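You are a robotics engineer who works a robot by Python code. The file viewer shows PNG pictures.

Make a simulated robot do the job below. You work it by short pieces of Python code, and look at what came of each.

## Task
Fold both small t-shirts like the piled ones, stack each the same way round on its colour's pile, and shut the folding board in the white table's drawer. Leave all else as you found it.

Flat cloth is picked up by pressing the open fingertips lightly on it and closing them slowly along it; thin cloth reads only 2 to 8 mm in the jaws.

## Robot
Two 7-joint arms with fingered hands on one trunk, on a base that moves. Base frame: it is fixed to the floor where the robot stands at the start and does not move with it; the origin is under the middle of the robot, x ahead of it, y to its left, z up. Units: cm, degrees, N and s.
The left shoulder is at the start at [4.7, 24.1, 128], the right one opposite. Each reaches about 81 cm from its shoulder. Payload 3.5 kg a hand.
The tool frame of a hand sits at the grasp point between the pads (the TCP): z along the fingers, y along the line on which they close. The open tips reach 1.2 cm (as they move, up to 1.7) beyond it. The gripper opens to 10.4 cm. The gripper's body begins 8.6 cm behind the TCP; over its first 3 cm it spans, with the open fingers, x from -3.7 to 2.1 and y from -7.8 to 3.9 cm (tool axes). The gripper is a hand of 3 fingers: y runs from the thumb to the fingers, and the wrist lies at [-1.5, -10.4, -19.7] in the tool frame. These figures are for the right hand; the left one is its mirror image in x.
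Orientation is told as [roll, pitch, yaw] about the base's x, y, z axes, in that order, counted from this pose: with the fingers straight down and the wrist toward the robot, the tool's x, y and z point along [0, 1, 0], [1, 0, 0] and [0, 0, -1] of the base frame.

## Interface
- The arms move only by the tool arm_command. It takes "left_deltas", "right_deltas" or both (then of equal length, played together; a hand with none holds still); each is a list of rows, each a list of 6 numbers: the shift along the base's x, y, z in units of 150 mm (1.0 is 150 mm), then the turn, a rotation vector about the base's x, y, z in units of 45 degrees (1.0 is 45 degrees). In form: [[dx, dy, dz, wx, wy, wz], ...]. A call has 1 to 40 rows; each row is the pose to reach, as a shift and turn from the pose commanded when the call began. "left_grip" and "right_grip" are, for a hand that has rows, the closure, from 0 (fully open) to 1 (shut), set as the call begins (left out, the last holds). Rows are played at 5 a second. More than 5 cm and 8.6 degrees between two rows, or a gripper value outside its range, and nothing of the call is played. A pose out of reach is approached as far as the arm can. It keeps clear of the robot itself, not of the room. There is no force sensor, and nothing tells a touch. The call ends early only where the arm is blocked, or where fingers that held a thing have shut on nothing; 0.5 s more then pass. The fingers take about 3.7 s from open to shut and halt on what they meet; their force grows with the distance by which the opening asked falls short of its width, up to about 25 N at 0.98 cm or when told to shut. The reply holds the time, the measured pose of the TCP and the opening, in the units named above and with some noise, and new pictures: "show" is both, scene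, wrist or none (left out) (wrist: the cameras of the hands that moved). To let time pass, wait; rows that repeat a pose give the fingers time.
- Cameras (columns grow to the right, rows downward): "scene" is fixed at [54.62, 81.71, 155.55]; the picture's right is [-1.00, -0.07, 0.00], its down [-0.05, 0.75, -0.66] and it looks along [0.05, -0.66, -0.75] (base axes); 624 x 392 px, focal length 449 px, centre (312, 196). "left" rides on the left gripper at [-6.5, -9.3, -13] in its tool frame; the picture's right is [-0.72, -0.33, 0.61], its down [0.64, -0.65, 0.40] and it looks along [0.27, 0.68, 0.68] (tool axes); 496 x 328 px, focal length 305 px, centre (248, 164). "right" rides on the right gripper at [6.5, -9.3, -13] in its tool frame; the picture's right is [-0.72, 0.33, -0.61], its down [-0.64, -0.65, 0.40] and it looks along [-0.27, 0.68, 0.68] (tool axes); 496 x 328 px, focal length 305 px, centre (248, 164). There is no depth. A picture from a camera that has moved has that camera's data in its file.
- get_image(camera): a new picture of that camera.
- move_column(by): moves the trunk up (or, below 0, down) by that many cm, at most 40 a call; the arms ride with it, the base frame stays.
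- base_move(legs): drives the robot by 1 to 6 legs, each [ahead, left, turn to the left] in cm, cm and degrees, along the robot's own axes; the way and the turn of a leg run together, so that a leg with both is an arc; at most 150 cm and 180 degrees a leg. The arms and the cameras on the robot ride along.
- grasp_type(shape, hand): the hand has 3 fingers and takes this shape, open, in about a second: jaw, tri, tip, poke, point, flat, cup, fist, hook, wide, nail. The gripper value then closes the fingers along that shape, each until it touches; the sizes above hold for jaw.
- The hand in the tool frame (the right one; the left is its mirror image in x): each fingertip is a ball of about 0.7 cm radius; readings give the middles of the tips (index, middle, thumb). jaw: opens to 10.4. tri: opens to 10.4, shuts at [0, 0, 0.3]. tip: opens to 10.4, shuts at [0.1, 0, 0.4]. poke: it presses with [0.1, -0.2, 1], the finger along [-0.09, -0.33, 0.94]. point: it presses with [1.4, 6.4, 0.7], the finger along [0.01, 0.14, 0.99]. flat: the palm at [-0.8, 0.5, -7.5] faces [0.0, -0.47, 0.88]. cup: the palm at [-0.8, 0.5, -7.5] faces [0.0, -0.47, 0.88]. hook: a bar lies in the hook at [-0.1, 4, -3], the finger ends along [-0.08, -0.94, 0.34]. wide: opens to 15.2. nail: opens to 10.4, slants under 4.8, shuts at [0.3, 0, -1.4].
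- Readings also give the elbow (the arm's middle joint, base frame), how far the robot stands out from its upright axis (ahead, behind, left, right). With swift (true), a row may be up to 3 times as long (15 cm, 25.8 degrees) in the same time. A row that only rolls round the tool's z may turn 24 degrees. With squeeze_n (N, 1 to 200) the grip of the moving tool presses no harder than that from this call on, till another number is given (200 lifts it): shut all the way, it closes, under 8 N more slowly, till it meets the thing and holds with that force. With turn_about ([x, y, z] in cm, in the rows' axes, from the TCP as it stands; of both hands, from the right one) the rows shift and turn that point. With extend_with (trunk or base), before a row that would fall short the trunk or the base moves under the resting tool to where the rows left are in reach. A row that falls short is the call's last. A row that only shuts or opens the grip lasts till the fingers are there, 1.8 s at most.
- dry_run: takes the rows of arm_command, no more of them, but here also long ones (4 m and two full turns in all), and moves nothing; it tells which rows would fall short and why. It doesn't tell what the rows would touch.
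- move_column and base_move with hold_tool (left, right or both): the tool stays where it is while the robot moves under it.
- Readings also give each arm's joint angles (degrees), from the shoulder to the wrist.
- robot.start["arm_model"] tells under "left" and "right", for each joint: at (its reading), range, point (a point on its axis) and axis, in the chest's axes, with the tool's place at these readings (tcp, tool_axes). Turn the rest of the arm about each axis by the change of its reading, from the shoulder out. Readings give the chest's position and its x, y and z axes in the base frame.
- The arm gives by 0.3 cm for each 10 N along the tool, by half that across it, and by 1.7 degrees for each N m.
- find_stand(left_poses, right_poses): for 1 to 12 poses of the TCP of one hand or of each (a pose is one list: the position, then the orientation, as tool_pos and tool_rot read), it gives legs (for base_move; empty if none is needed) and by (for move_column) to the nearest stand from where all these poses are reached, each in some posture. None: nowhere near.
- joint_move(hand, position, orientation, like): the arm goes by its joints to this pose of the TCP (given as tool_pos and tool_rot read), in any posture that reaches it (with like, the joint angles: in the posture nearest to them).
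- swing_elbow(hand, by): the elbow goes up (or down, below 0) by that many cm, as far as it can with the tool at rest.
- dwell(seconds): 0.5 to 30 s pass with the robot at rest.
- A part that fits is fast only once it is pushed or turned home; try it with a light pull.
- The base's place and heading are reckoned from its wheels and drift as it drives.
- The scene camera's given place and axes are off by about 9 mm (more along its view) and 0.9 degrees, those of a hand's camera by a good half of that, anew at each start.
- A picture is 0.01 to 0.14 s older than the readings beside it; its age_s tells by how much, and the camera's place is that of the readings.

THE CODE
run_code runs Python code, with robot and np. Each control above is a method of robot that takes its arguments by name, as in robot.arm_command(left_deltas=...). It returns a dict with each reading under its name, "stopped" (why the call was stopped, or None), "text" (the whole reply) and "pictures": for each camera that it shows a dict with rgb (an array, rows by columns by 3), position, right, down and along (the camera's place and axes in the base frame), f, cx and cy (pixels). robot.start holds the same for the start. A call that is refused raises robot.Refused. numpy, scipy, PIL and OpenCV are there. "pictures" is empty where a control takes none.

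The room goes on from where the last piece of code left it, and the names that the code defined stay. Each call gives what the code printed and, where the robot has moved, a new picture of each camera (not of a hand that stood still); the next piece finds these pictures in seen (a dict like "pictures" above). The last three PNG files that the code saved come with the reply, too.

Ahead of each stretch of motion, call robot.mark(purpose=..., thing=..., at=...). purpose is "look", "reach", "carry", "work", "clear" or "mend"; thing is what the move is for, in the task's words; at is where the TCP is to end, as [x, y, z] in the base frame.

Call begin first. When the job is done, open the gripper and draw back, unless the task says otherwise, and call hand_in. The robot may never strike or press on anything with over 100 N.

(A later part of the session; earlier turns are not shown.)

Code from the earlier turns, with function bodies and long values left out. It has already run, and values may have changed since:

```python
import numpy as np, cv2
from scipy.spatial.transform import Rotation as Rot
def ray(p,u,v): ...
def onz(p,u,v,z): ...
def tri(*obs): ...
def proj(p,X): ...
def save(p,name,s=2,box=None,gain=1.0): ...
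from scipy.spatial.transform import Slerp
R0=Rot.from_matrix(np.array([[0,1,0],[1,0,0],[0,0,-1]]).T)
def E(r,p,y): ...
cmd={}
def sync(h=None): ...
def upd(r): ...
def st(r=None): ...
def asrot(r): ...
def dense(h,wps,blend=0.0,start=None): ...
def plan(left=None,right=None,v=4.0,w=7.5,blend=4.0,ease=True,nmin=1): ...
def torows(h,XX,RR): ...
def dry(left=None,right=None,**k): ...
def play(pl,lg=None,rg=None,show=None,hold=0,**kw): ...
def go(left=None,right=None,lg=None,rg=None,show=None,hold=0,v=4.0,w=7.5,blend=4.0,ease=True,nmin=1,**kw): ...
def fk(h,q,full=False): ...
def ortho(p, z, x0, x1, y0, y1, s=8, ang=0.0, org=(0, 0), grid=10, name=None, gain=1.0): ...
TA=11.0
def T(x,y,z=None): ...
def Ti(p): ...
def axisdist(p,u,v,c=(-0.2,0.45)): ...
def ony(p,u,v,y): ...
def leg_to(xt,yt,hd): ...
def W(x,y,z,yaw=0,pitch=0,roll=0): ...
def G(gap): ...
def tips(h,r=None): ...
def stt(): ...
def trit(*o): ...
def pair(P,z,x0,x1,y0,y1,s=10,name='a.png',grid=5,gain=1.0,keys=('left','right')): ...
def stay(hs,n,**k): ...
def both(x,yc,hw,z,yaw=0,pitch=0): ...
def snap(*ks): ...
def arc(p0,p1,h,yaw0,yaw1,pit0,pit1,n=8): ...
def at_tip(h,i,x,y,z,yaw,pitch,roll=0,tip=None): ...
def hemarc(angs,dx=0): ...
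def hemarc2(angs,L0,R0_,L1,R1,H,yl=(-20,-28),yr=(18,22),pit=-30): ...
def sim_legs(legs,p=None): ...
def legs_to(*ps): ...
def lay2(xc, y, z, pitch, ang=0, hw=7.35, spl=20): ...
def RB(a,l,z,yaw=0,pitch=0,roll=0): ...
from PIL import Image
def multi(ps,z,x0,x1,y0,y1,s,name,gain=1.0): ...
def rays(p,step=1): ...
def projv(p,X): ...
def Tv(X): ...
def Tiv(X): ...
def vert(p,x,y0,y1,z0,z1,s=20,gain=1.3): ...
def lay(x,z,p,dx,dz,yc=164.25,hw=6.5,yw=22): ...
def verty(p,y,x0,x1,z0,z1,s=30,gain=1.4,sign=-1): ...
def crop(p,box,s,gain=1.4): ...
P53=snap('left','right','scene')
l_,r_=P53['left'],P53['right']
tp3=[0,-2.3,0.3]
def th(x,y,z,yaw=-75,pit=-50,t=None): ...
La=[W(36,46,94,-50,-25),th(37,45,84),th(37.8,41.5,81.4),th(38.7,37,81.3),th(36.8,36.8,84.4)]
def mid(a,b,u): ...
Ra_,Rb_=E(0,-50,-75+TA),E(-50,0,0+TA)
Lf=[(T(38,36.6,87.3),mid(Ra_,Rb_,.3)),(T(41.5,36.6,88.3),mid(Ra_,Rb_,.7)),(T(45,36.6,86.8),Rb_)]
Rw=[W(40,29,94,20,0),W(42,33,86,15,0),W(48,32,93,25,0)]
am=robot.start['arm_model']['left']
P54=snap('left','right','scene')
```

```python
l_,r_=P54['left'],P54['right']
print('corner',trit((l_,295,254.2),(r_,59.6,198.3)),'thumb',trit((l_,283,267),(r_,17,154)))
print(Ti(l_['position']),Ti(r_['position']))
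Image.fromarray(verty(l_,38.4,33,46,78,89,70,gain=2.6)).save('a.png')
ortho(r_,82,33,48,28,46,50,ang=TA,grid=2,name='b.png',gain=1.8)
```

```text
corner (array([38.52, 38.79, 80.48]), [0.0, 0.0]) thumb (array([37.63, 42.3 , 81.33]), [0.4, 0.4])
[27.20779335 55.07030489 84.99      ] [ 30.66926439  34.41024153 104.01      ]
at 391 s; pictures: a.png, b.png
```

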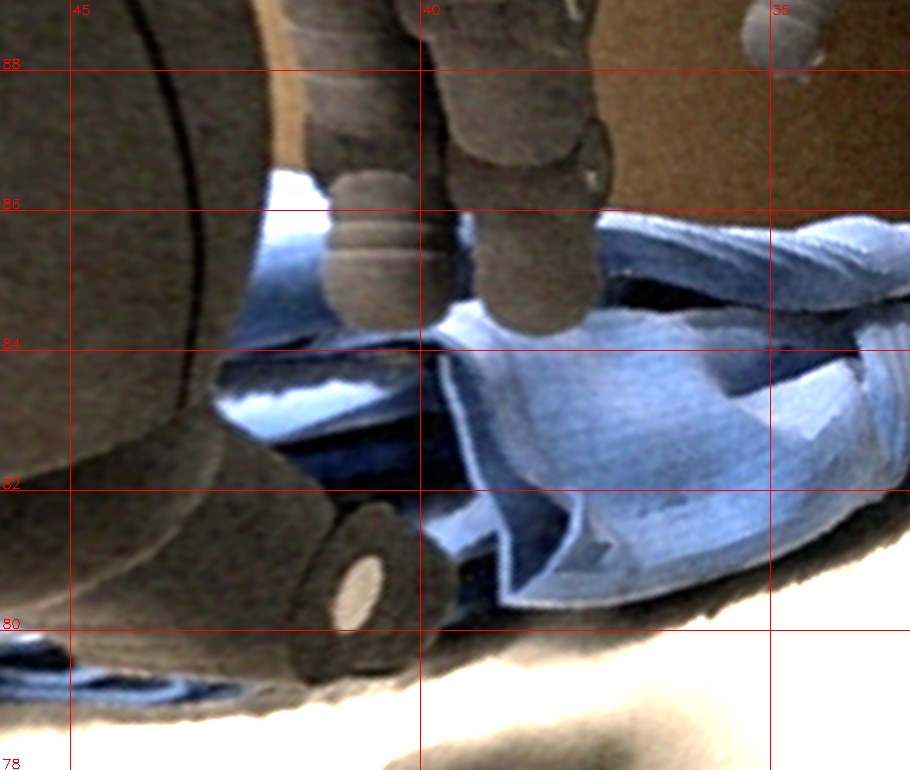

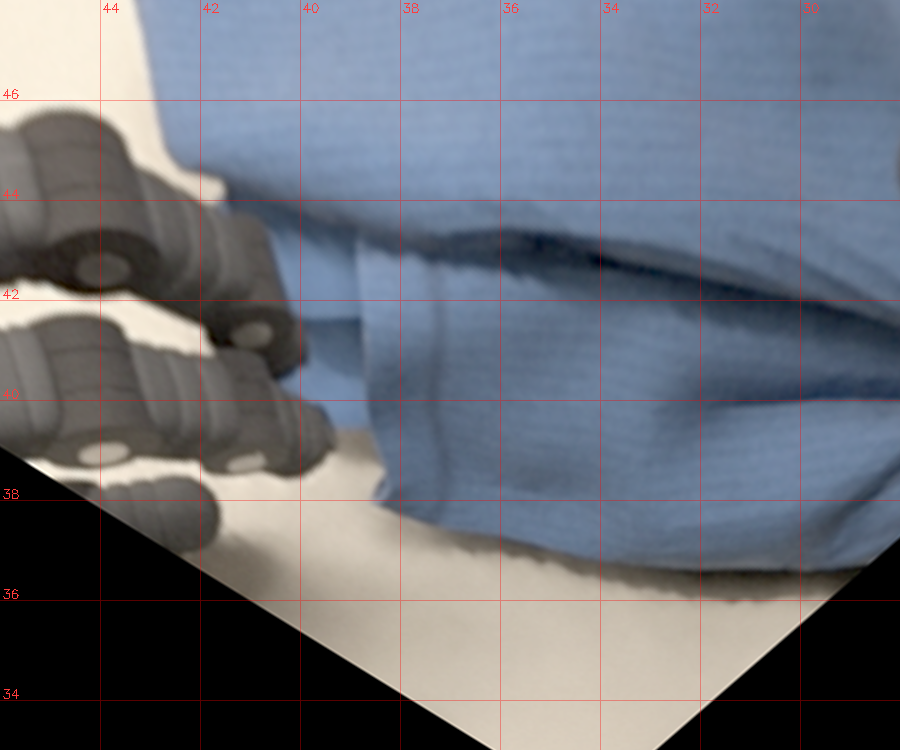

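```python
Lw=[th(38.15,40.2,81.45,-80),th(38.2,37.3,81.45,-82)]
r=dry(left=Lw)
if 'short' not in r['text']:
    go(left=Lw,v=0.8,blend=0.8);stt()
    Pa=snap('left','right');save(Pa['left'],'a.png',4,box=(170,110,400,328),gain=2.2);save(Pa['right'],'b.png',4,box=(0,80,230,328),gain=1.7)
```

```text
every row is in reach
left fingertips at the last pose, as now bent (base frame): [[30.8, 40.9, 84.8], [32.4, 41.5, 84.8], [30.4, 43.9, 81.4]]
t 393.4 stopped: None base [-19.1  27.1] 0.2 chest [-12.2  27.3 113.1]
  left [38.39 36.13 83.45] [0.2, -50.3, -81.9] gap 2.8 q [53.0, 26.6, -41.6, 57.9, 134.3, -66.3, -96.5] el [10. 63. 93.] 
     tips [[38.1, 34.25, 84.87], [39.67, 34.61, 84.84], [38.17, 37.33, 81.5]]
  right [41.3  30.51 91.03] [-0.1, 0.0, 15.1] gap 3.12 q [80.5, 6.1, -64.4, 81.4, 36.5, -84.1, 48.3] el [ 19.   3. 103.] 
     tips [[43.5, 31.69, 90.55], [43.85, 30.02, 90.67], [38.89, 29.77, 90.71]]
at 393 s; pictures: scene, left, a.png, b.png
```

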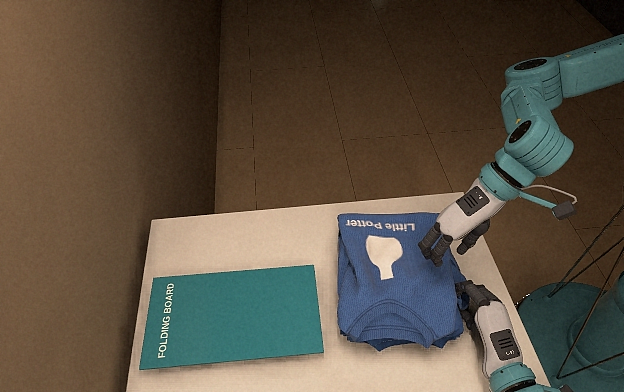

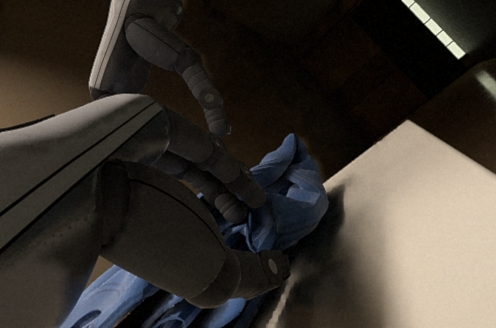

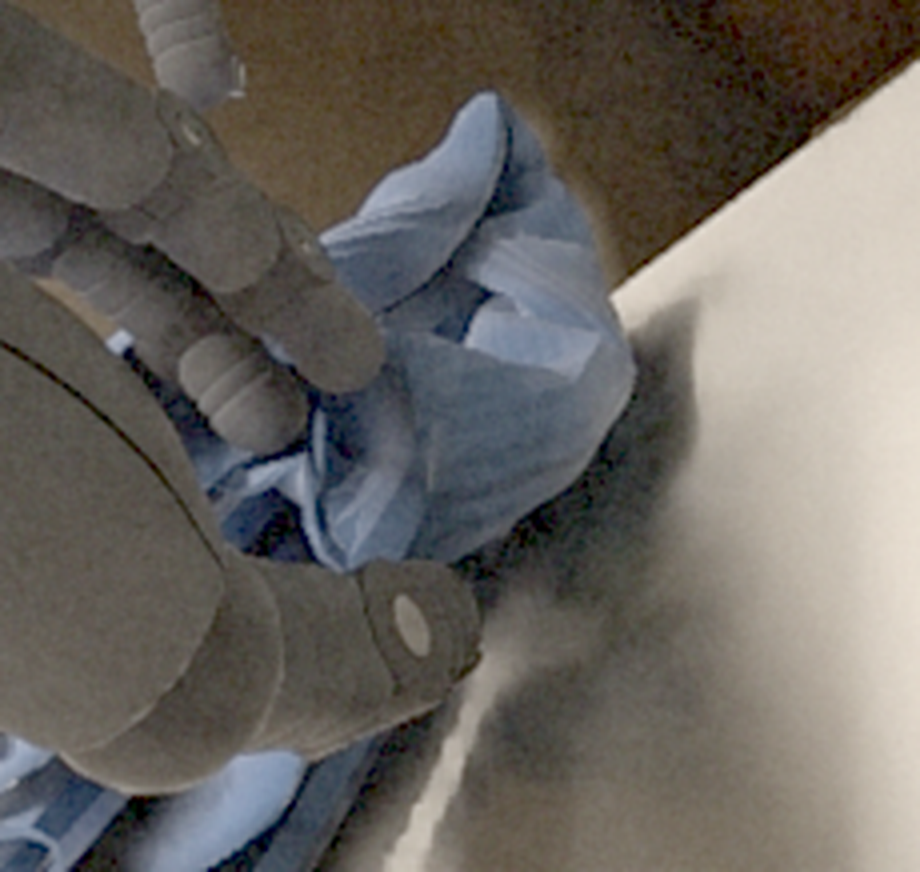

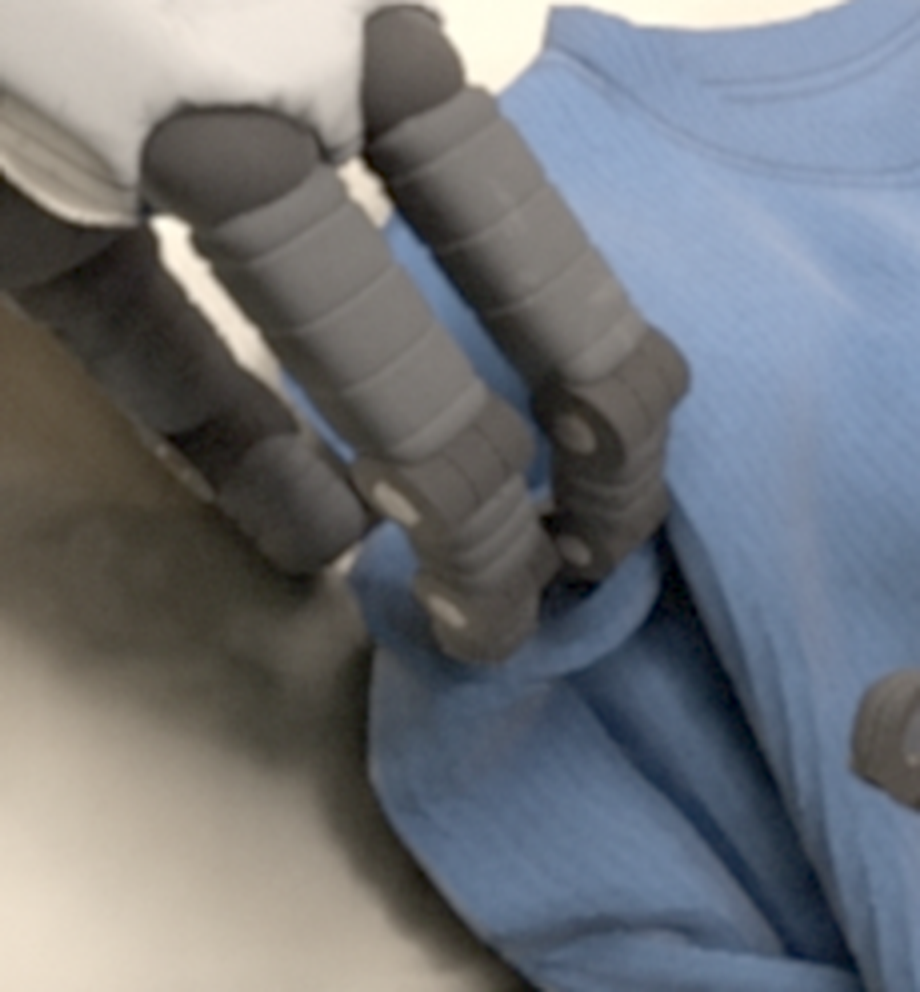

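```python
go(left=[W(37.9,35.5,82.85,-82,-50)],lg=1,nmin=6,ease=False,hold=3);stt()
Pa=snap('left','right')
go(left=[W(36.6,37,85,-82,-50)],v=1.0);stt()
Pb=snap('left','right')
Image.fromarray(np.vstack([np.hstack([crop(p['left'],(170,110,400,328),2.6,2.2),crop(p['right'],(0,110,230,328),2.6,1.7)]) for p in (Pa,Pb)])).save('a.png')
```

```text
t 396.1 stopped: None base [-19.1  27.1] 0.1 chest [-12.2  27.3 113.1]
  left [37.89 35.51 82.88] [0.2, -50.3, -81.9] gap 0.0 q [51.8, 26.4, -41.6, 59.1, 133.8, -65.3, -96.7] el [ 9. 63. 93.] 
     tips [[37.21, 35.22, 82.63], [38.83, 34.98, 82.91], [38.12, 35.48, 82.32]]
  right [41.31 30.5  91.03] [-0.1, 0.0, 15.1] gap 3.12 q [80.5, 6.1, -64.4, 81.4, 36.5, -84.1, 48.3] el [ 19.   3. 103.] 
     tips [[43.51, 31.68, 90.55], [43.85, 30.0, 90.67], [38.9, 29.75, 90.71]]
t 397.4 stopped: None base [-19.1  27.1] 0.1 chest [-12.2  27.3 113.1]
  left [36.58 36.95 84.97] [0.2, -50.2, -81.9] gap 0.0 q [50.6, 32.2, -42.7, 67.9, 136.4, -62.4, -93.4] el [ 8. 66. 94.] 
     tips [[35.9, 36.65, 84.72], [37.52, 36.42, 85.0], [36.81, 36.92, 84.41]]
  right [41.31 30.5  91.03] [-0.1, 0.0, 15.1] gap 3.12 q [80.5, 6.1, -64.4, 81.4, 36.6, -84.1, 48.3] el [ 19.   3. 103.] 
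     tips [[43.51, 31.68, 90.55], [43.85, 30.0, 90.67], [38.9, 29.75, 90.71]]
at 398 s; pictures: scene, left, a.png
```

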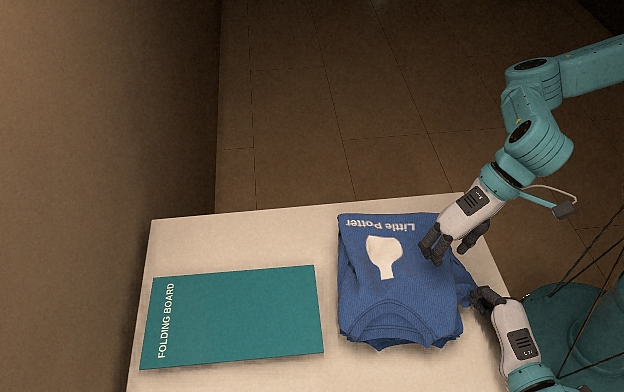

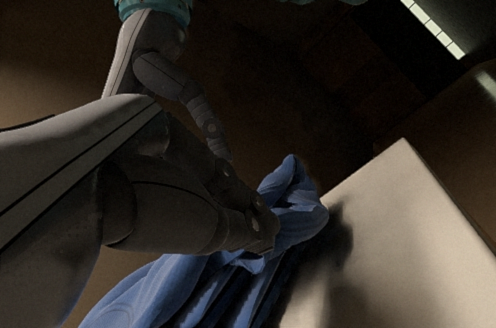

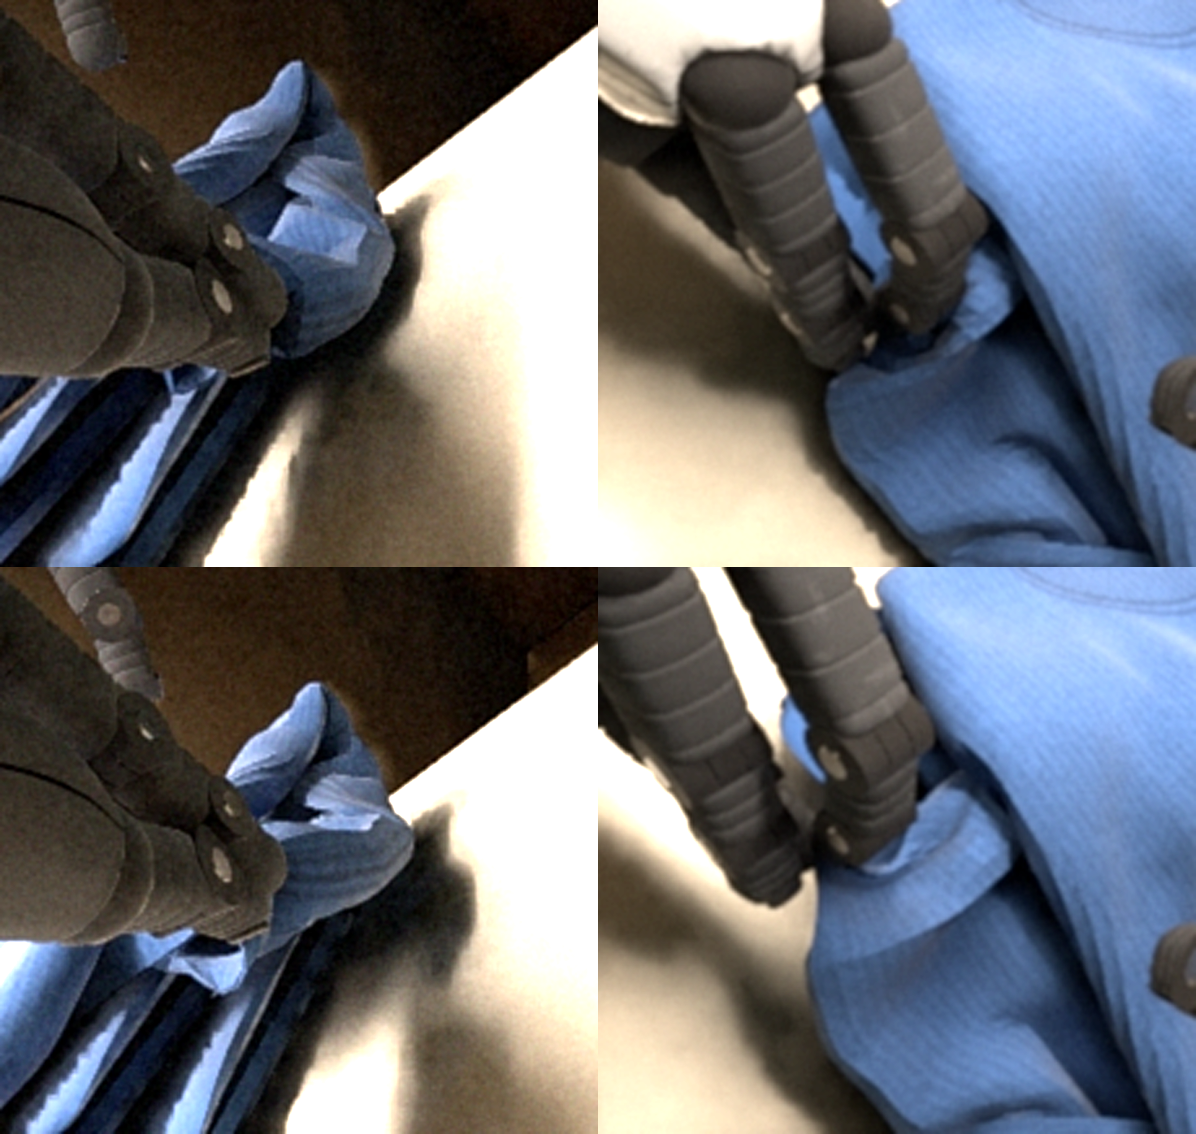

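```python
Rw=[W(41.6,31.3,88,10,0),W(41.6,31.3,86.0,10,0)]
r=dry(right=Rw+[W(44,31.3,90,12,0),W(48,31,93.5,20,0)])
if 'short' not in r['text']:
    go(right=Rw,v=[2,1.2],blend=1);stt()
    Pa=snap('left','right')
    go(right=[W(42.3,31.4,86.0,10,0)],rg=1,nmin=6,ease=False,hold=3)
    go(right=[W(43.6,31.3,89.8,12,0)],v=1.3);stt()
    Pb=snap('left','right')
    Image.fromarray(np.vstack([np.hstack([crop(p['left'],(130,60,400,328),2.2,2.2),crop(p['right'],(40,60,310,328),2.2,1.5)]) for p in (Pa,Pb)])).save('a.png')
```

```text
every row is in reach
right fingertips at the last pose, as now bent (base frame): [[42.9, 41.3, 93.0], [43.8, 39.9, 93.1], [39.0, 38.3, 93.2]]
t 399.6 stopped: None base [-19.1  27.1] 0.1 chest [-12.2  27.3 113.1]
  left [36.58 36.94 84.96] [0.2, -50.3, -81.9] gap 0.0 q [50.6, 32.2, -42.7, 67.9, 136.4, -62.4, -93.4] el [ 8. 66. 94.] 
     tips [[35.9, 36.64, 84.71], [37.52, 36.41, 84.99], [36.81, 36.9, 84.4]]
  right [41.57 31.26 86.06] [-0.1, 0.0, 9.8] gap 3.12 q [77.1, 3.9, -68.4, 77.2, 31.0, -80.8, 55.1] el [ 18.   4. 101.] 
     tips [[43.88, 32.28, 85.69], [44.06, 30.54, 85.7], [39.1, 30.74, 85.74]]
t 403.5 stopped: None base [-19.1  27.1] 0.1 chest [-12.1  27.3 113.1]
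  left [36.59 36.94 84.95] [0.2, -50.3, -81.9] gap 0.0 q [50.6, 32.2, -42.7, 68.0, 136.4, -62.4, -93.4] el [ 8. 66. 94.] 
     tips [[35.91, 36.64, 84.7], [37.53, 36.41, 84.98], [36.82, 36.9, 84.39]]
  right [43.57 31.2  89.85] [-0.1, 0.2, 11.7] gap 0.0 q [81.5, 2.3, -65.3, 72.3, 35.1, -80.9, 48.9] el [ 19.   5. 104.] 
     tips [[43.86, 31.87, 89.35], [44.43, 29.99, 89.34], [42.52, 30.82, 89.49]]
at 404 s; pictures: scene, right, a.png
```

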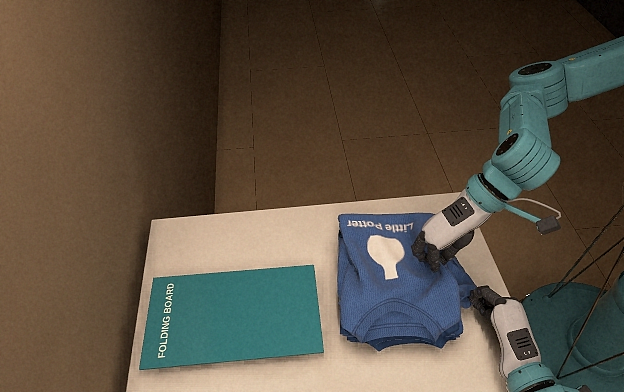

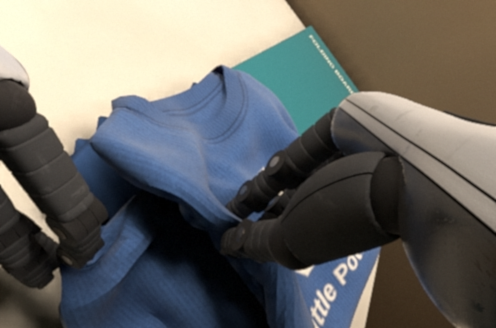

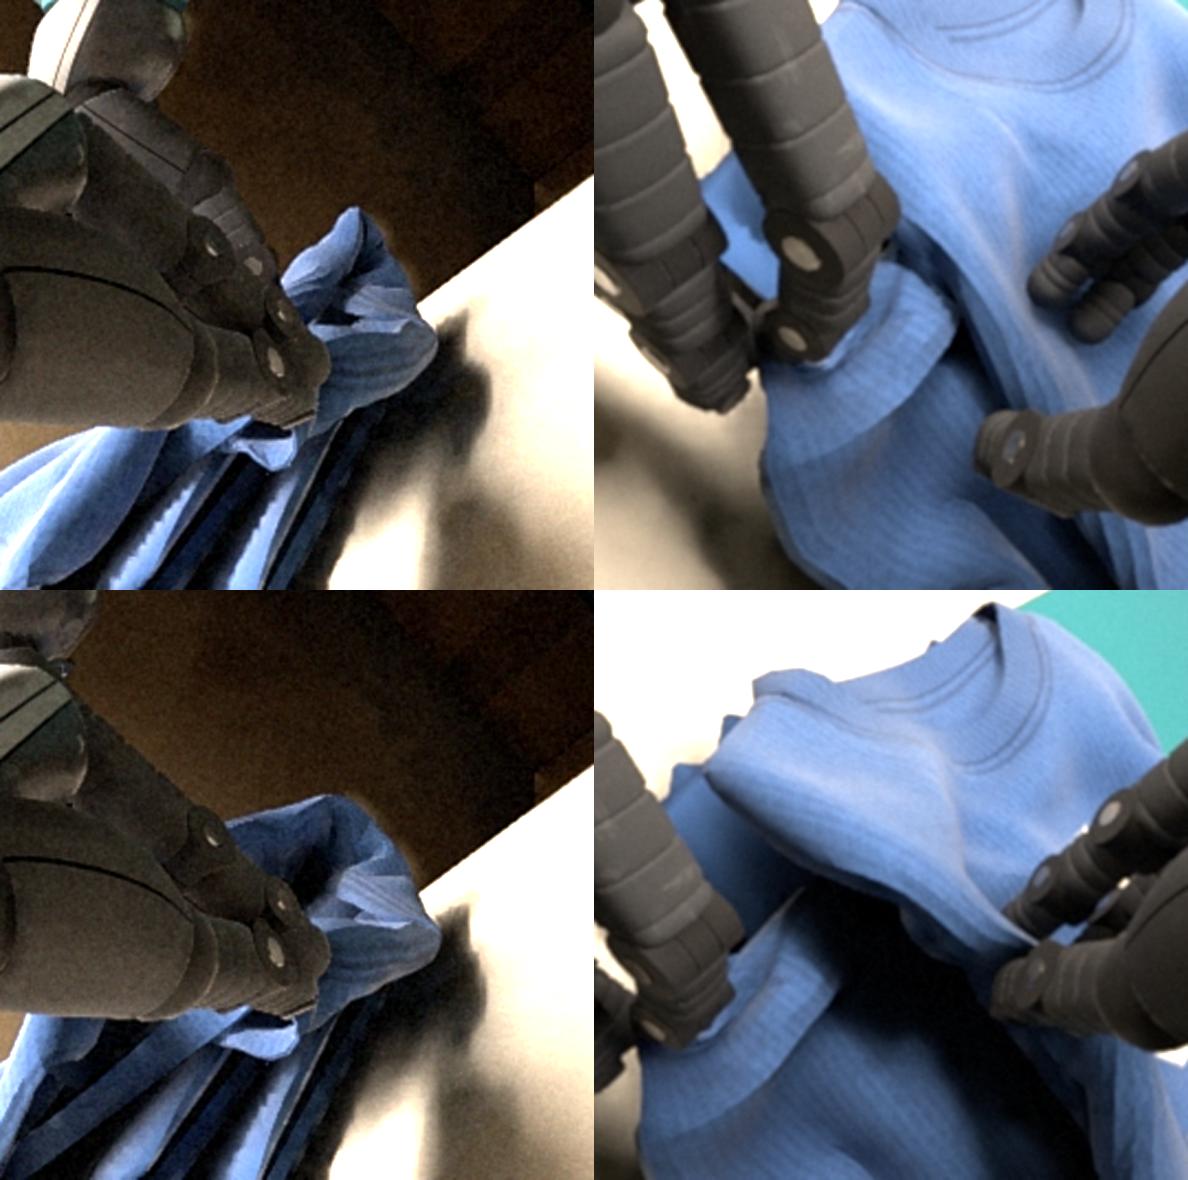

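```python
Rw=[W(45.3,31.5,92.5,12,2,12),W(47,32,94.3,12,5,24)]
r=dry(right=Rw)
if 'short' not in r['text']:
    go(right=Rw,v=1.5,w=6,blend=2);stt()
    Pb=snap('left','right','scene')
    Image.fromarray(np.hstack([crop(Pb['left'],(0,0,400,328),1.7,2.2),crop(Pb['right'],(0,0,400,328),1.7,1.6)])).save('a.png');save(Pb['scene'],'b.png',4,box=(320,180,540,380),gain=1.8)
```

```text
every row is in reach
right fingertips at the last pose, as now bent (base frame): [[40.0, 41.3, 94.1], [40.9, 39.6, 93.2], [38.9, 40.0, 94.0]]
t 405.5 stopped: None base [-19.1  27.1] 0.1 chest [-12.1  27.3 113.1]
  left [36.59 36.94 84.95] [0.2, -50.3, -81.9] gap 0.0 q [50.6, 32.2, -42.7, 68.0, 136.4, -62.4, -93.4] el [ 8. 66. 94.] 
     tips [[35.91, 36.64, 84.7], [37.53, 36.41, 84.98], [36.82, 36.9, 84.39]]
  right [47.02 32.01 94.38] [24.0, 4.7, 12.1] gap 0.0 q [82.4, 2.2, -50.1, 58.9, 51.6, -71.2, 39.7] el [ 19.   4. 105.] 
     tips [[47.26, 32.82, 94.13], [47.67, 31.05, 93.24], [45.8, 31.96, 94.19]]
at 406 s; pictures: scene, right, a.png, b.png
```

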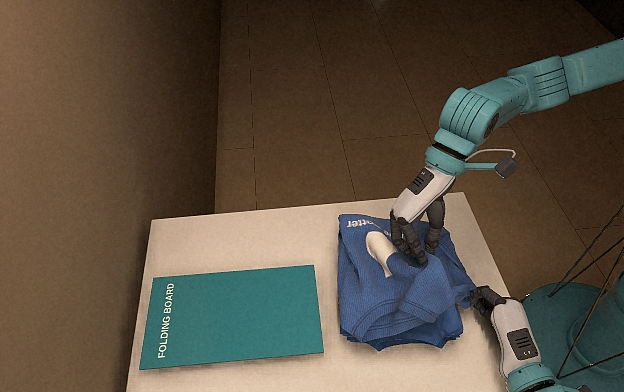

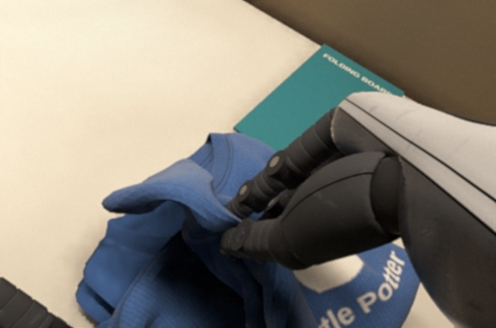

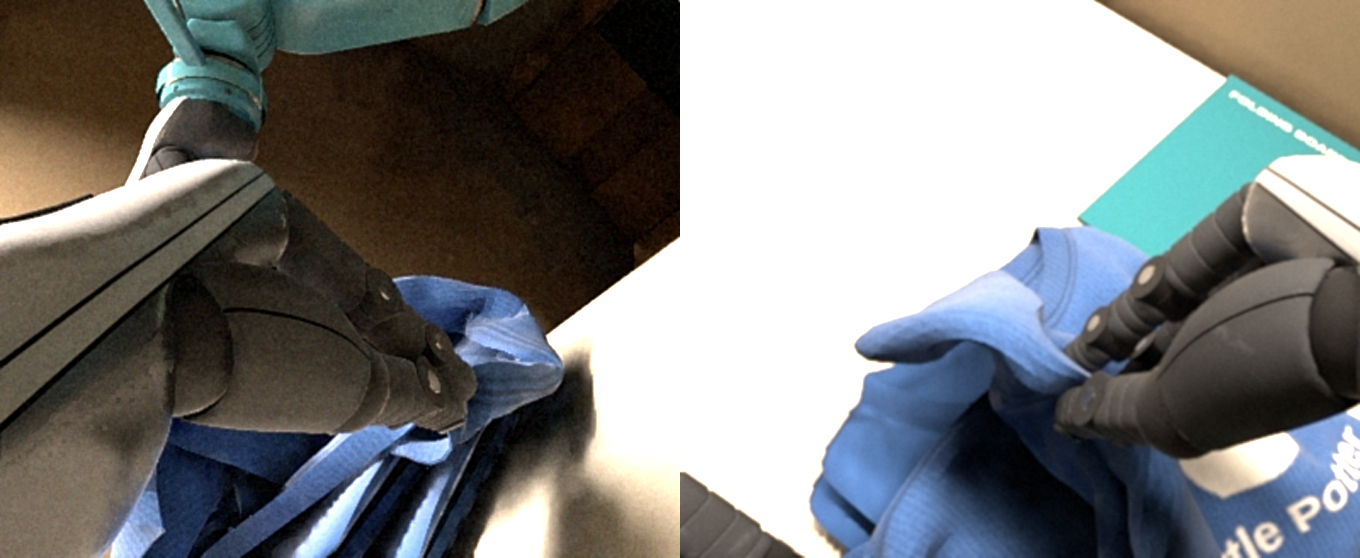

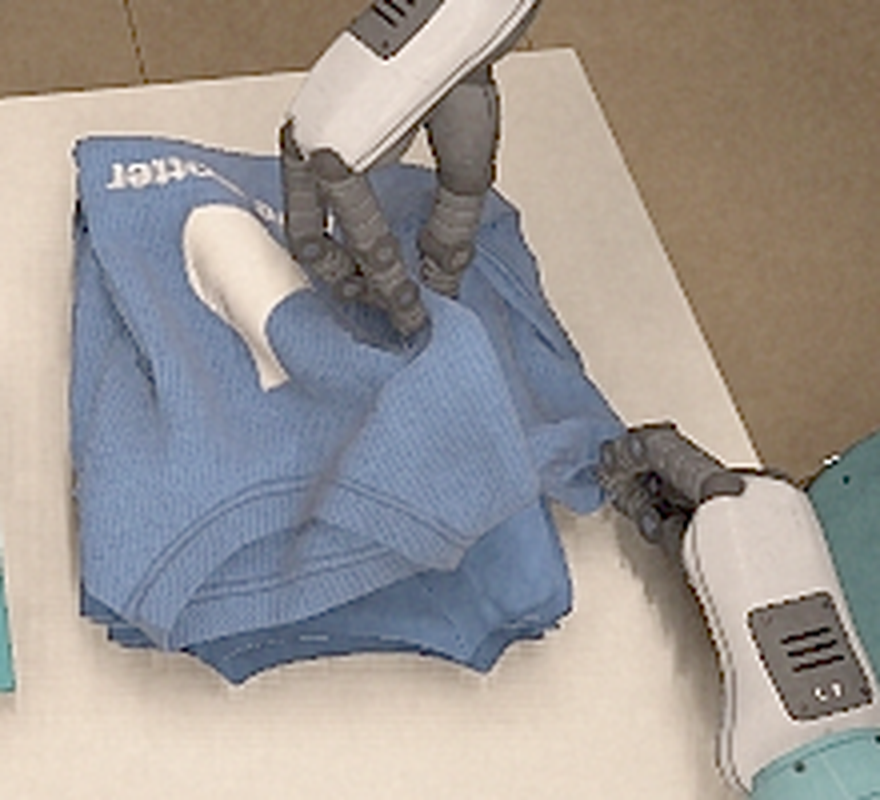

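```python
print('corner',trit((Pb['right'],104,204),(Pb['scene'],452,305)))
print('neck pt',Ti(onz(Pb['scene'],434,322,90)))
Ra_,Rb_=cmd['left'][1],E(-63,0,TA-8)
print(np.degrees((Rb_*Ra_.inv()).magnitude()))
Lf=[(T(37.6,37.2,87.2),mid(Ra_,Rb_,.25)),(T(40.3,37.4,88.3),mid(Ra_,Rb_,.55)),(T(43.2,37.4,87.7),mid(Ra_,Rb_,.85)),(T(45.2,37.2,86.7),Rb_)]
r=dry(left=Lf)
for p_,R_ in Lf:
    M=(R_*R0).as_matrix();print([Ti(p_+M@np.array(t)).round(1).tolist() for t in ([-6.5,-9.3,-13],[1.5,-10.4,-19.7],[0,3.9,-8.6],[3.7,-4,-10])])
```

```text
corner (array([43.81, 39.52, 92.16]), [0.14, 0.14])
neck pt [46.55156956 41.03997804 90.        ]
82.8122499220069
every row is in reach
left fingertips at the last pose, as now bent (base frame): [[37.2, 44.6, 87.2], [37.7, 45.1, 85.7], [36.9, 44.9, 86.3]]
[[27.5, 50.7, 90.9], [34.1, 58.8, 91.8], [39.1, 41.7, 95.4], [39.0, 48.3, 89.5]]
[[29.8, 49.2, 95.3], [34.6, 58.4, 93.5], [43.8, 42.8, 95.2], [40.3, 48.7, 89.7]]
[[34.0, 47.8, 98.0], [35.9, 57.4, 94.4], [47.9, 43.9, 92.7], [41.5, 48.6, 88.8]]
[[37.2, 47.0, 98.4], [37.4, 56.7, 94.3], [50.1, 44.2, 90.6], [42.7, 48.2, 87.9]]
at 406 s; pictures: scene
```

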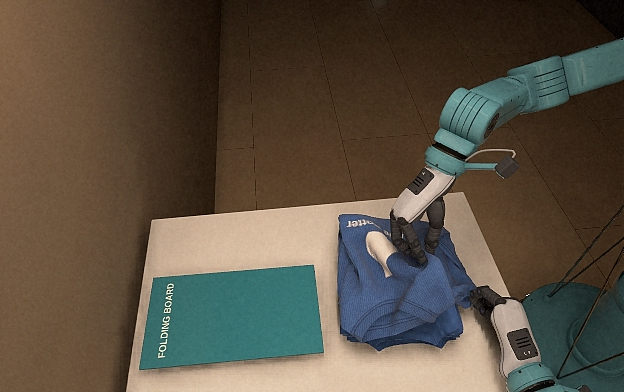

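```python
Rb_=E(-66,0,TA+22)
Lf=[(T(37.4,37.2,87.0),mid(Ra_,Rb_,.42)),(T(40.3,37.5,88.0),mid(Ra_,Rb_,.78)),(T(43.3,37.5,87.5),Rb_),(T(45.8,37.3,86.5),Rb_)]
for p_,R_ in Lf:
    M=(R_*R0).as_matrix();print([Ti(p_+M@np.array(t)).round(1).tolist() for t in ([-6.5,-9.3,-13],[1.5,-10.4,-19.7],[0,3.9,-8.6],[3.7,-4,-10])])
r=dry(left=Lf)
if 'short' not in r['text']:
    go(left=Lf,v=1.3,w=7,blend=1.5);stt()
    Pb=snap('left','right','scene')
    Image.fromarray(np.hstack([crop(Pb['left'],(96,0,496,328),1.7,2.2),crop(Pb['right'],(0,0,400,328),1.7,1.4)])).save('a.png');save(Pb['scene'],'b.png',4,box=(320,180,540,380),gain=1.8)
```

```text
[[24.4, 47.8, 91.0], [28.2, 57.4, 89.4], [38.8, 43.4, 94.0], [35.7, 48.5, 87.5]]
[[26.8, 44.3, 96.4], [25.6, 53.8, 92.1], [41.7, 45.5, 92.9], [34.6, 47.4, 88.0]]
[[31.2, 42.6, 98.7], [26.7, 50.9, 94.1], [44.0, 46.2, 91.0], [35.6, 45.9, 88.2]]
[[33.7, 42.4, 97.7], [29.2, 50.7, 93.1], [46.5, 46.0, 90.0], [38.1, 45.7, 87.2]]
every row is in reach
left fingertips at the last pose, as now bent (base frame): [[38.0, 44.8, 87.0], [38.3, 45.6, 85.5], [37.6, 44.9, 86.1]]
t 410.9 stopped: None base [-19.1  27.1] 0.1 chest [-12.2  27.3 113.2]
  left [45.78 37.35 86.51] [-65.9, -0.2, 22.1] gap 0.0 q [83.3, 42.7, -102.3, 93.4, 159.8, 25.4, -0.9] el [ 12.  70. 105.] 
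     tips [[46.0, 36.87, 87.06], [46.22, 37.47, 85.54], [45.63, 37.06, 86.22]]
  right [47.02 31.98 94.3 ] [23.9, 4.7, 12.1] gap 0.0 q [82.2, 2.2, -50.1, 58.9, 51.5, -71.0, 39.6] el [ 19.   4. 105.] 
     tips [[47.25, 32.8, 94.05], [47.67, 31.02, 93.16], [45.8, 31.93, 94.11]]
at 411 s; pictures: scene, left, a.png, b.png
```

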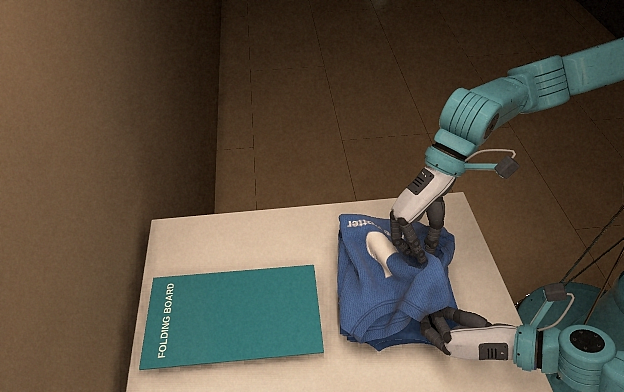

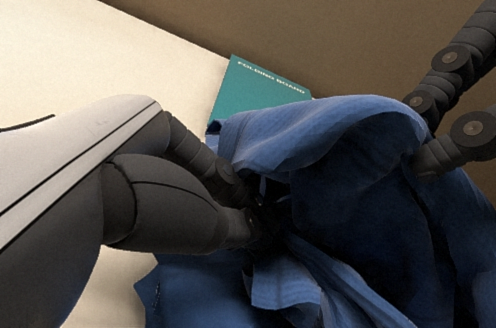

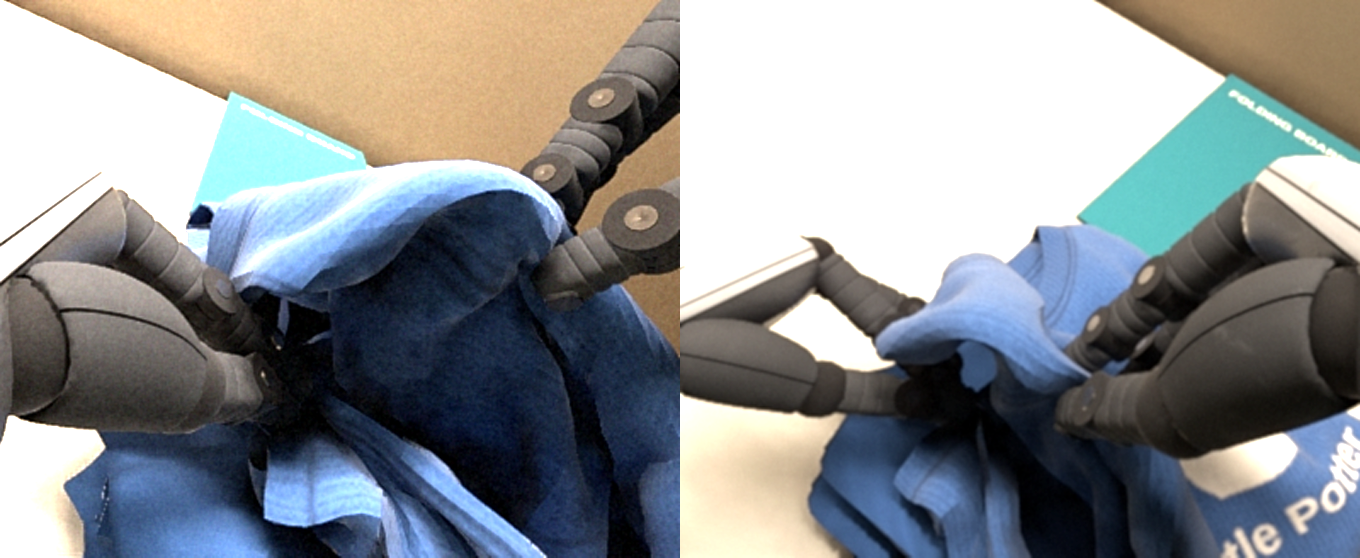

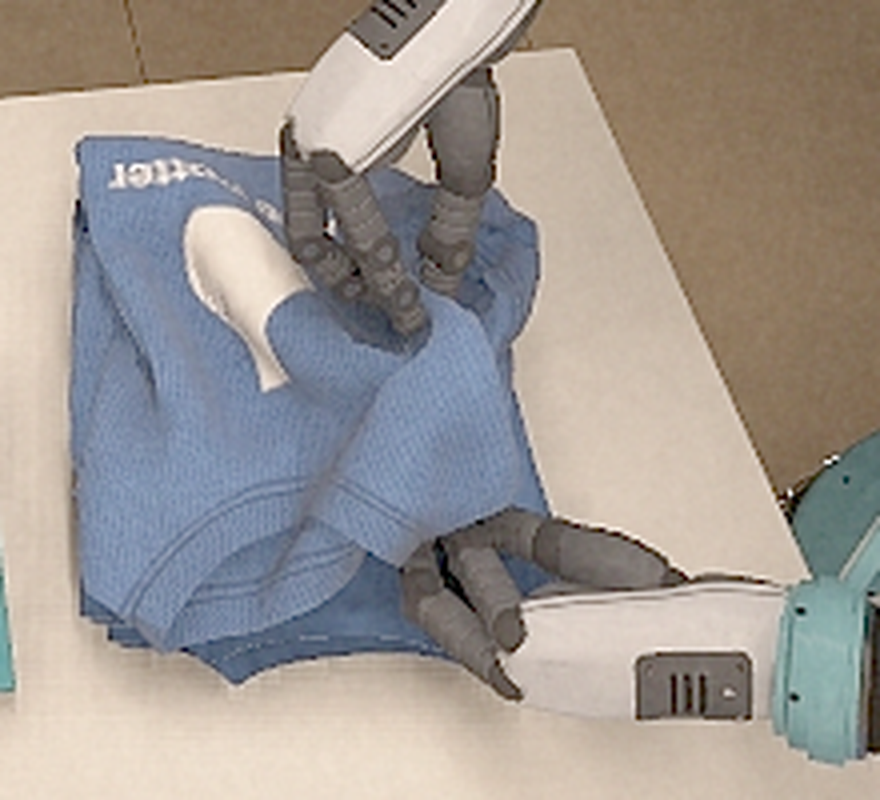

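```python
Rw=[W(44.3,31.5,92,10,3,20),W(42.2,31.3,88.2,8,0,16)]
Lc=[(T(45.0,41.5,86.9),Rb_),(T(43.5,45.5,88.3),Rb_),W(40,49,96,-10,-5,-30)]
r=dry(right=Rw);r2=dry(left=Lc)
if 'short' not in r['text']+r2['text']:
    go(right=Rw,v=1.5,w=6,blend=2);stt()
    Pa=snap('left','right','scene')
    stay(['left'],1,lg=G(1.6))
    go(left=Lc[:2],v=[1.0,1.8],blend=1.5);stt()
    Pb=snap('left','right','scene')
    Image.fromarray(np.vstack([np.hstack([crop(p['left'],(96,0,496,328),1.5,2.0),crop(p['right'],(0,0,400,328),1.5,1.4)]) for p in (Pa,Pb)])).save('a.png');save(Pb['scene'],'b.png',4,box=(320,180,540,380),gain=1.8)
```

```text
every row is in reach
right fingertips at the last pose, as now bent (base frame): [[35.5, 39.7, 87.9], [36.3, 37.8, 87.3], [34.3, 38.5, 87.8]]
every row is in reach
left fingertips at the last pose, as now bent (base frame): [[29.9, 55.0, 96.1], [30.3, 56.3, 95.2], [29.7, 55.8, 95.6]]
t 412.9 stopped: None base [-19.1  27.1] 0.1 chest [-12.2  27.3 113.2]
  left [45.77 37.35 86.5 ] [-65.9, -0.2, 22.1] gap 0.0 q [83.4, 42.8, -102.4, 93.5, 159.8, 25.5, -1.0] el [ 12.  70. 105.] 
     tips [[45.99, 36.87, 87.05], [46.21, 37.47, 85.53], [45.62, 37.07, 86.21]]
  right [42.15 31.27 88.24] [15.8, 0.0, 8.1] gap 0.0 q [72.8, 9.1, -59.4, 81.8, 36.4, -73.8, 56.5] el [ 17.   1. 100.] 
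     tips [[42.47, 32.04, 87.92], [42.9, 30.17, 87.31], [41.04, 31.19, 87.82]]
t 416.6 stopped: None base [-19.1  27.1] 0.1 chest [-12.1  27.3 113.1]
  left [43.51 45.51 88.31] [-65.9, -0.2, 22.1] gap 1.6 q [85.2, 57.0, -102.8, 99.9, 152.9, 17.8, 4.5] el [  7.  75. 107.] 
     tips [[45.04, 45.48, 88.72], [44.88, 46.19, 87.16], [42.05, 44.6, 88.19]]
  right [42.17 31.27 88.2 ] [15.8, 0.1, 8.1] gap 0.0 q [72.8, 9.1, -59.4, 81.7, 36.5, -73.8, 56.4] el [ 17.   1. 100.] 
     tips [[42.49, 32.03, 87.88], [42.92, 30.16, 87.27], [41.06, 31.19, 87.79]]
at 417 s; pictures: scene, right, left, a.png, b.png
```

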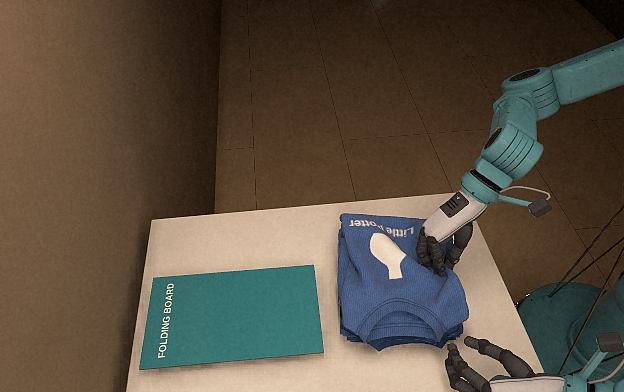

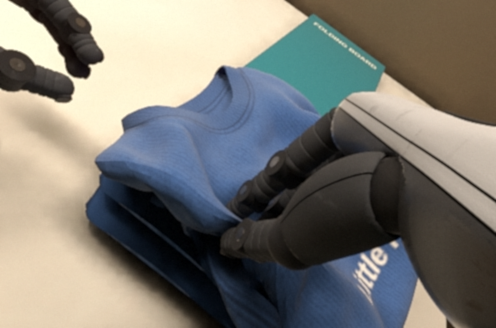

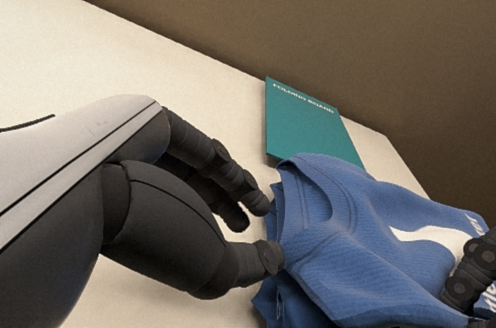

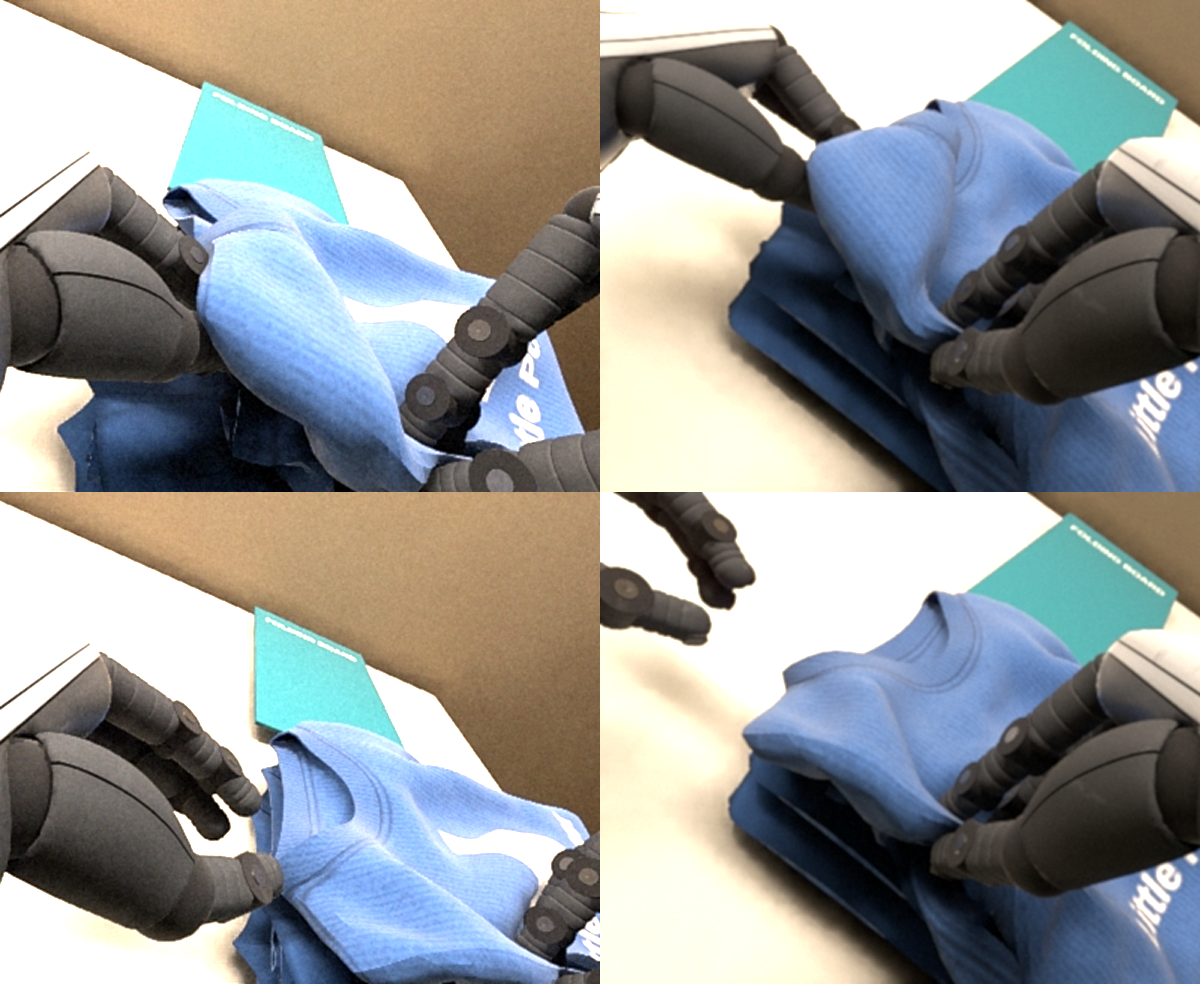

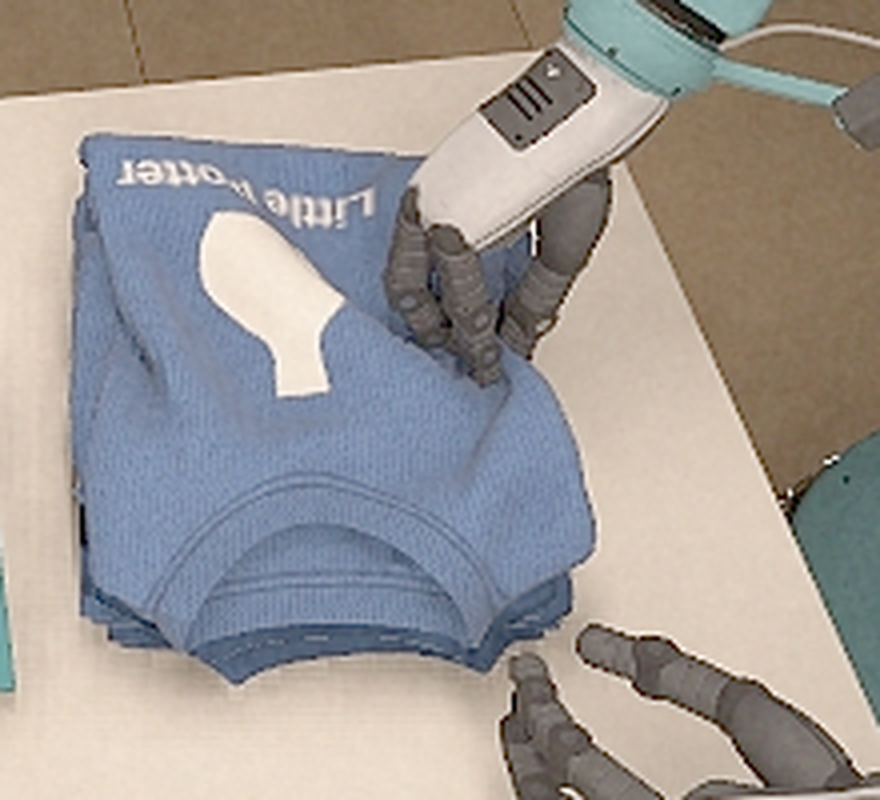

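```python
go(right=[W(42.6,31.3,86.9,8,0,3)],v=1.0,w=6)
robot.mark(purpose='clear',thing='blue t-shirt',at=list(T(35,17,99)))
stay(['right'],1,rg=G(2.6))
Lw=[W(42,47,91,10,0,-52),W(38,47,97,-10,-3,-20),W(35,44,99,-20,0,0)];Rw=[W(42,31.2,90.5,8,0,2),W(39,26,96,14,0,0),W(35,17,99,20,0,0)]
r=dry(left=Lw,right=Rw)
if 'short' not in r['text']:
    go(left=Lw,right=Rw,v=[2,4,4.5],w=8,blend=2.5);stt()
    P55=snap('left','right','scene');pair(P55,85.5,22,66,10,50,14,'a.png',gain=1.5);save(P55['scene'],'b.png',5,box=(320,195,490,365),gain=1.7)
```

```text
left hand would fall short: row 6, 7, 8, 9, 10, 11, 12, 13 (row 6: joint 3, 5 at its end (1 is at the shoulder); short by 1.2 cm and 6.0 degrees; another posture of the arm reaches the last pose; with extend_with the robot looks for a place from which the rows are in reach)
left fingertips at the last pose, as now bent (base frame): [[27.3, 49.1, 98.6], [27.6, 50.7, 98.6], [24.3, 50.2, 98.7]]
right fingertips at the last pose, as now bent (base frame): [[32.4, 24.9, 98.7], [33.3, 23.4, 98.7], [30.2, 22.9, 98.9]]
at 420 s; pictures: scene, right
```

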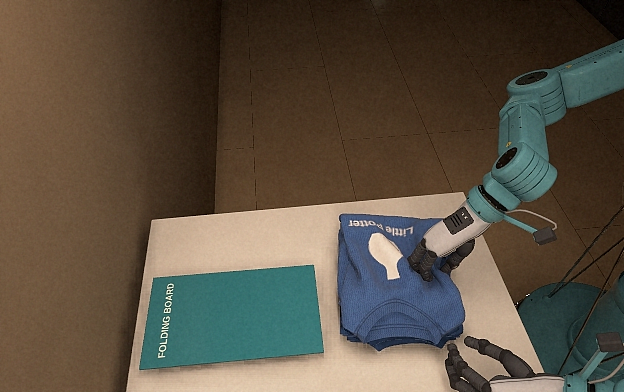

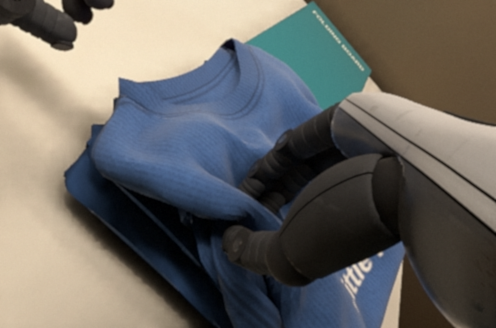

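```python
Lw=[(T(42,46.5,91),mid(Ra_,Rb_,.6)),(T(39.5,47,94),mid(Ra_,Rb_,.25)),W(37,46,97,-50,-25),W(35,44,99,-25,0,0)]
r=dry(left=Lw,right=Rw)
if 'short' not in r['text']:
    go(left=Lw,right=Rw,v=[2,4,4.5],w=8,blend=2.5);stt()
    P55=snap('left','right','scene');pair(P55,85.5,22,66,10,50,14,'a.png',gain=1.5);save(P55['scene'],'b.png',5,box=(320,195,490,365),gain=1.7)
```

```text
every row is in reach
left fingertips at the last pose, as now bent (base frame): [[27.2, 48.9, 98.6], [27.7, 50.6, 98.6], [24.3, 50.3, 98.7]]
right fingertips at the last pose, as now bent (base frame): [[32.5, 24.9, 98.6], [33.3, 23.4, 98.6], [29.8, 22.6, 98.7]]
t 425.8 stopped: None base [-19.1  27.1] 0.2 chest [-12.2  27.4 113.1]
  left [34.98 44.06 99.03] [0.0, 0.0, -25.0] gap 1.6 q [78.5, 42.2, -48.4, 112.8, 61.7, -88.9, 31.9] el [ 12.  70. 105.] 
     tips [[35.99, 42.9, 98.64], [36.82, 44.41, 98.66], [33.43, 44.76, 98.71]]
  right [35.03 16.97 98.87] [-0.2, -0.3, 19.8] gap 2.6 q [79.7, 30.5, -51.4, 112.0, 52.0, -96.1, 43.1] el [ 16. -10. 104.] 
     tips [[36.66, 18.19, 98.52], [37.31, 16.63, 98.44], [33.07, 16.29, 98.6]]
at 426 s; pictures: scene, right, left, a.png, b.png
```

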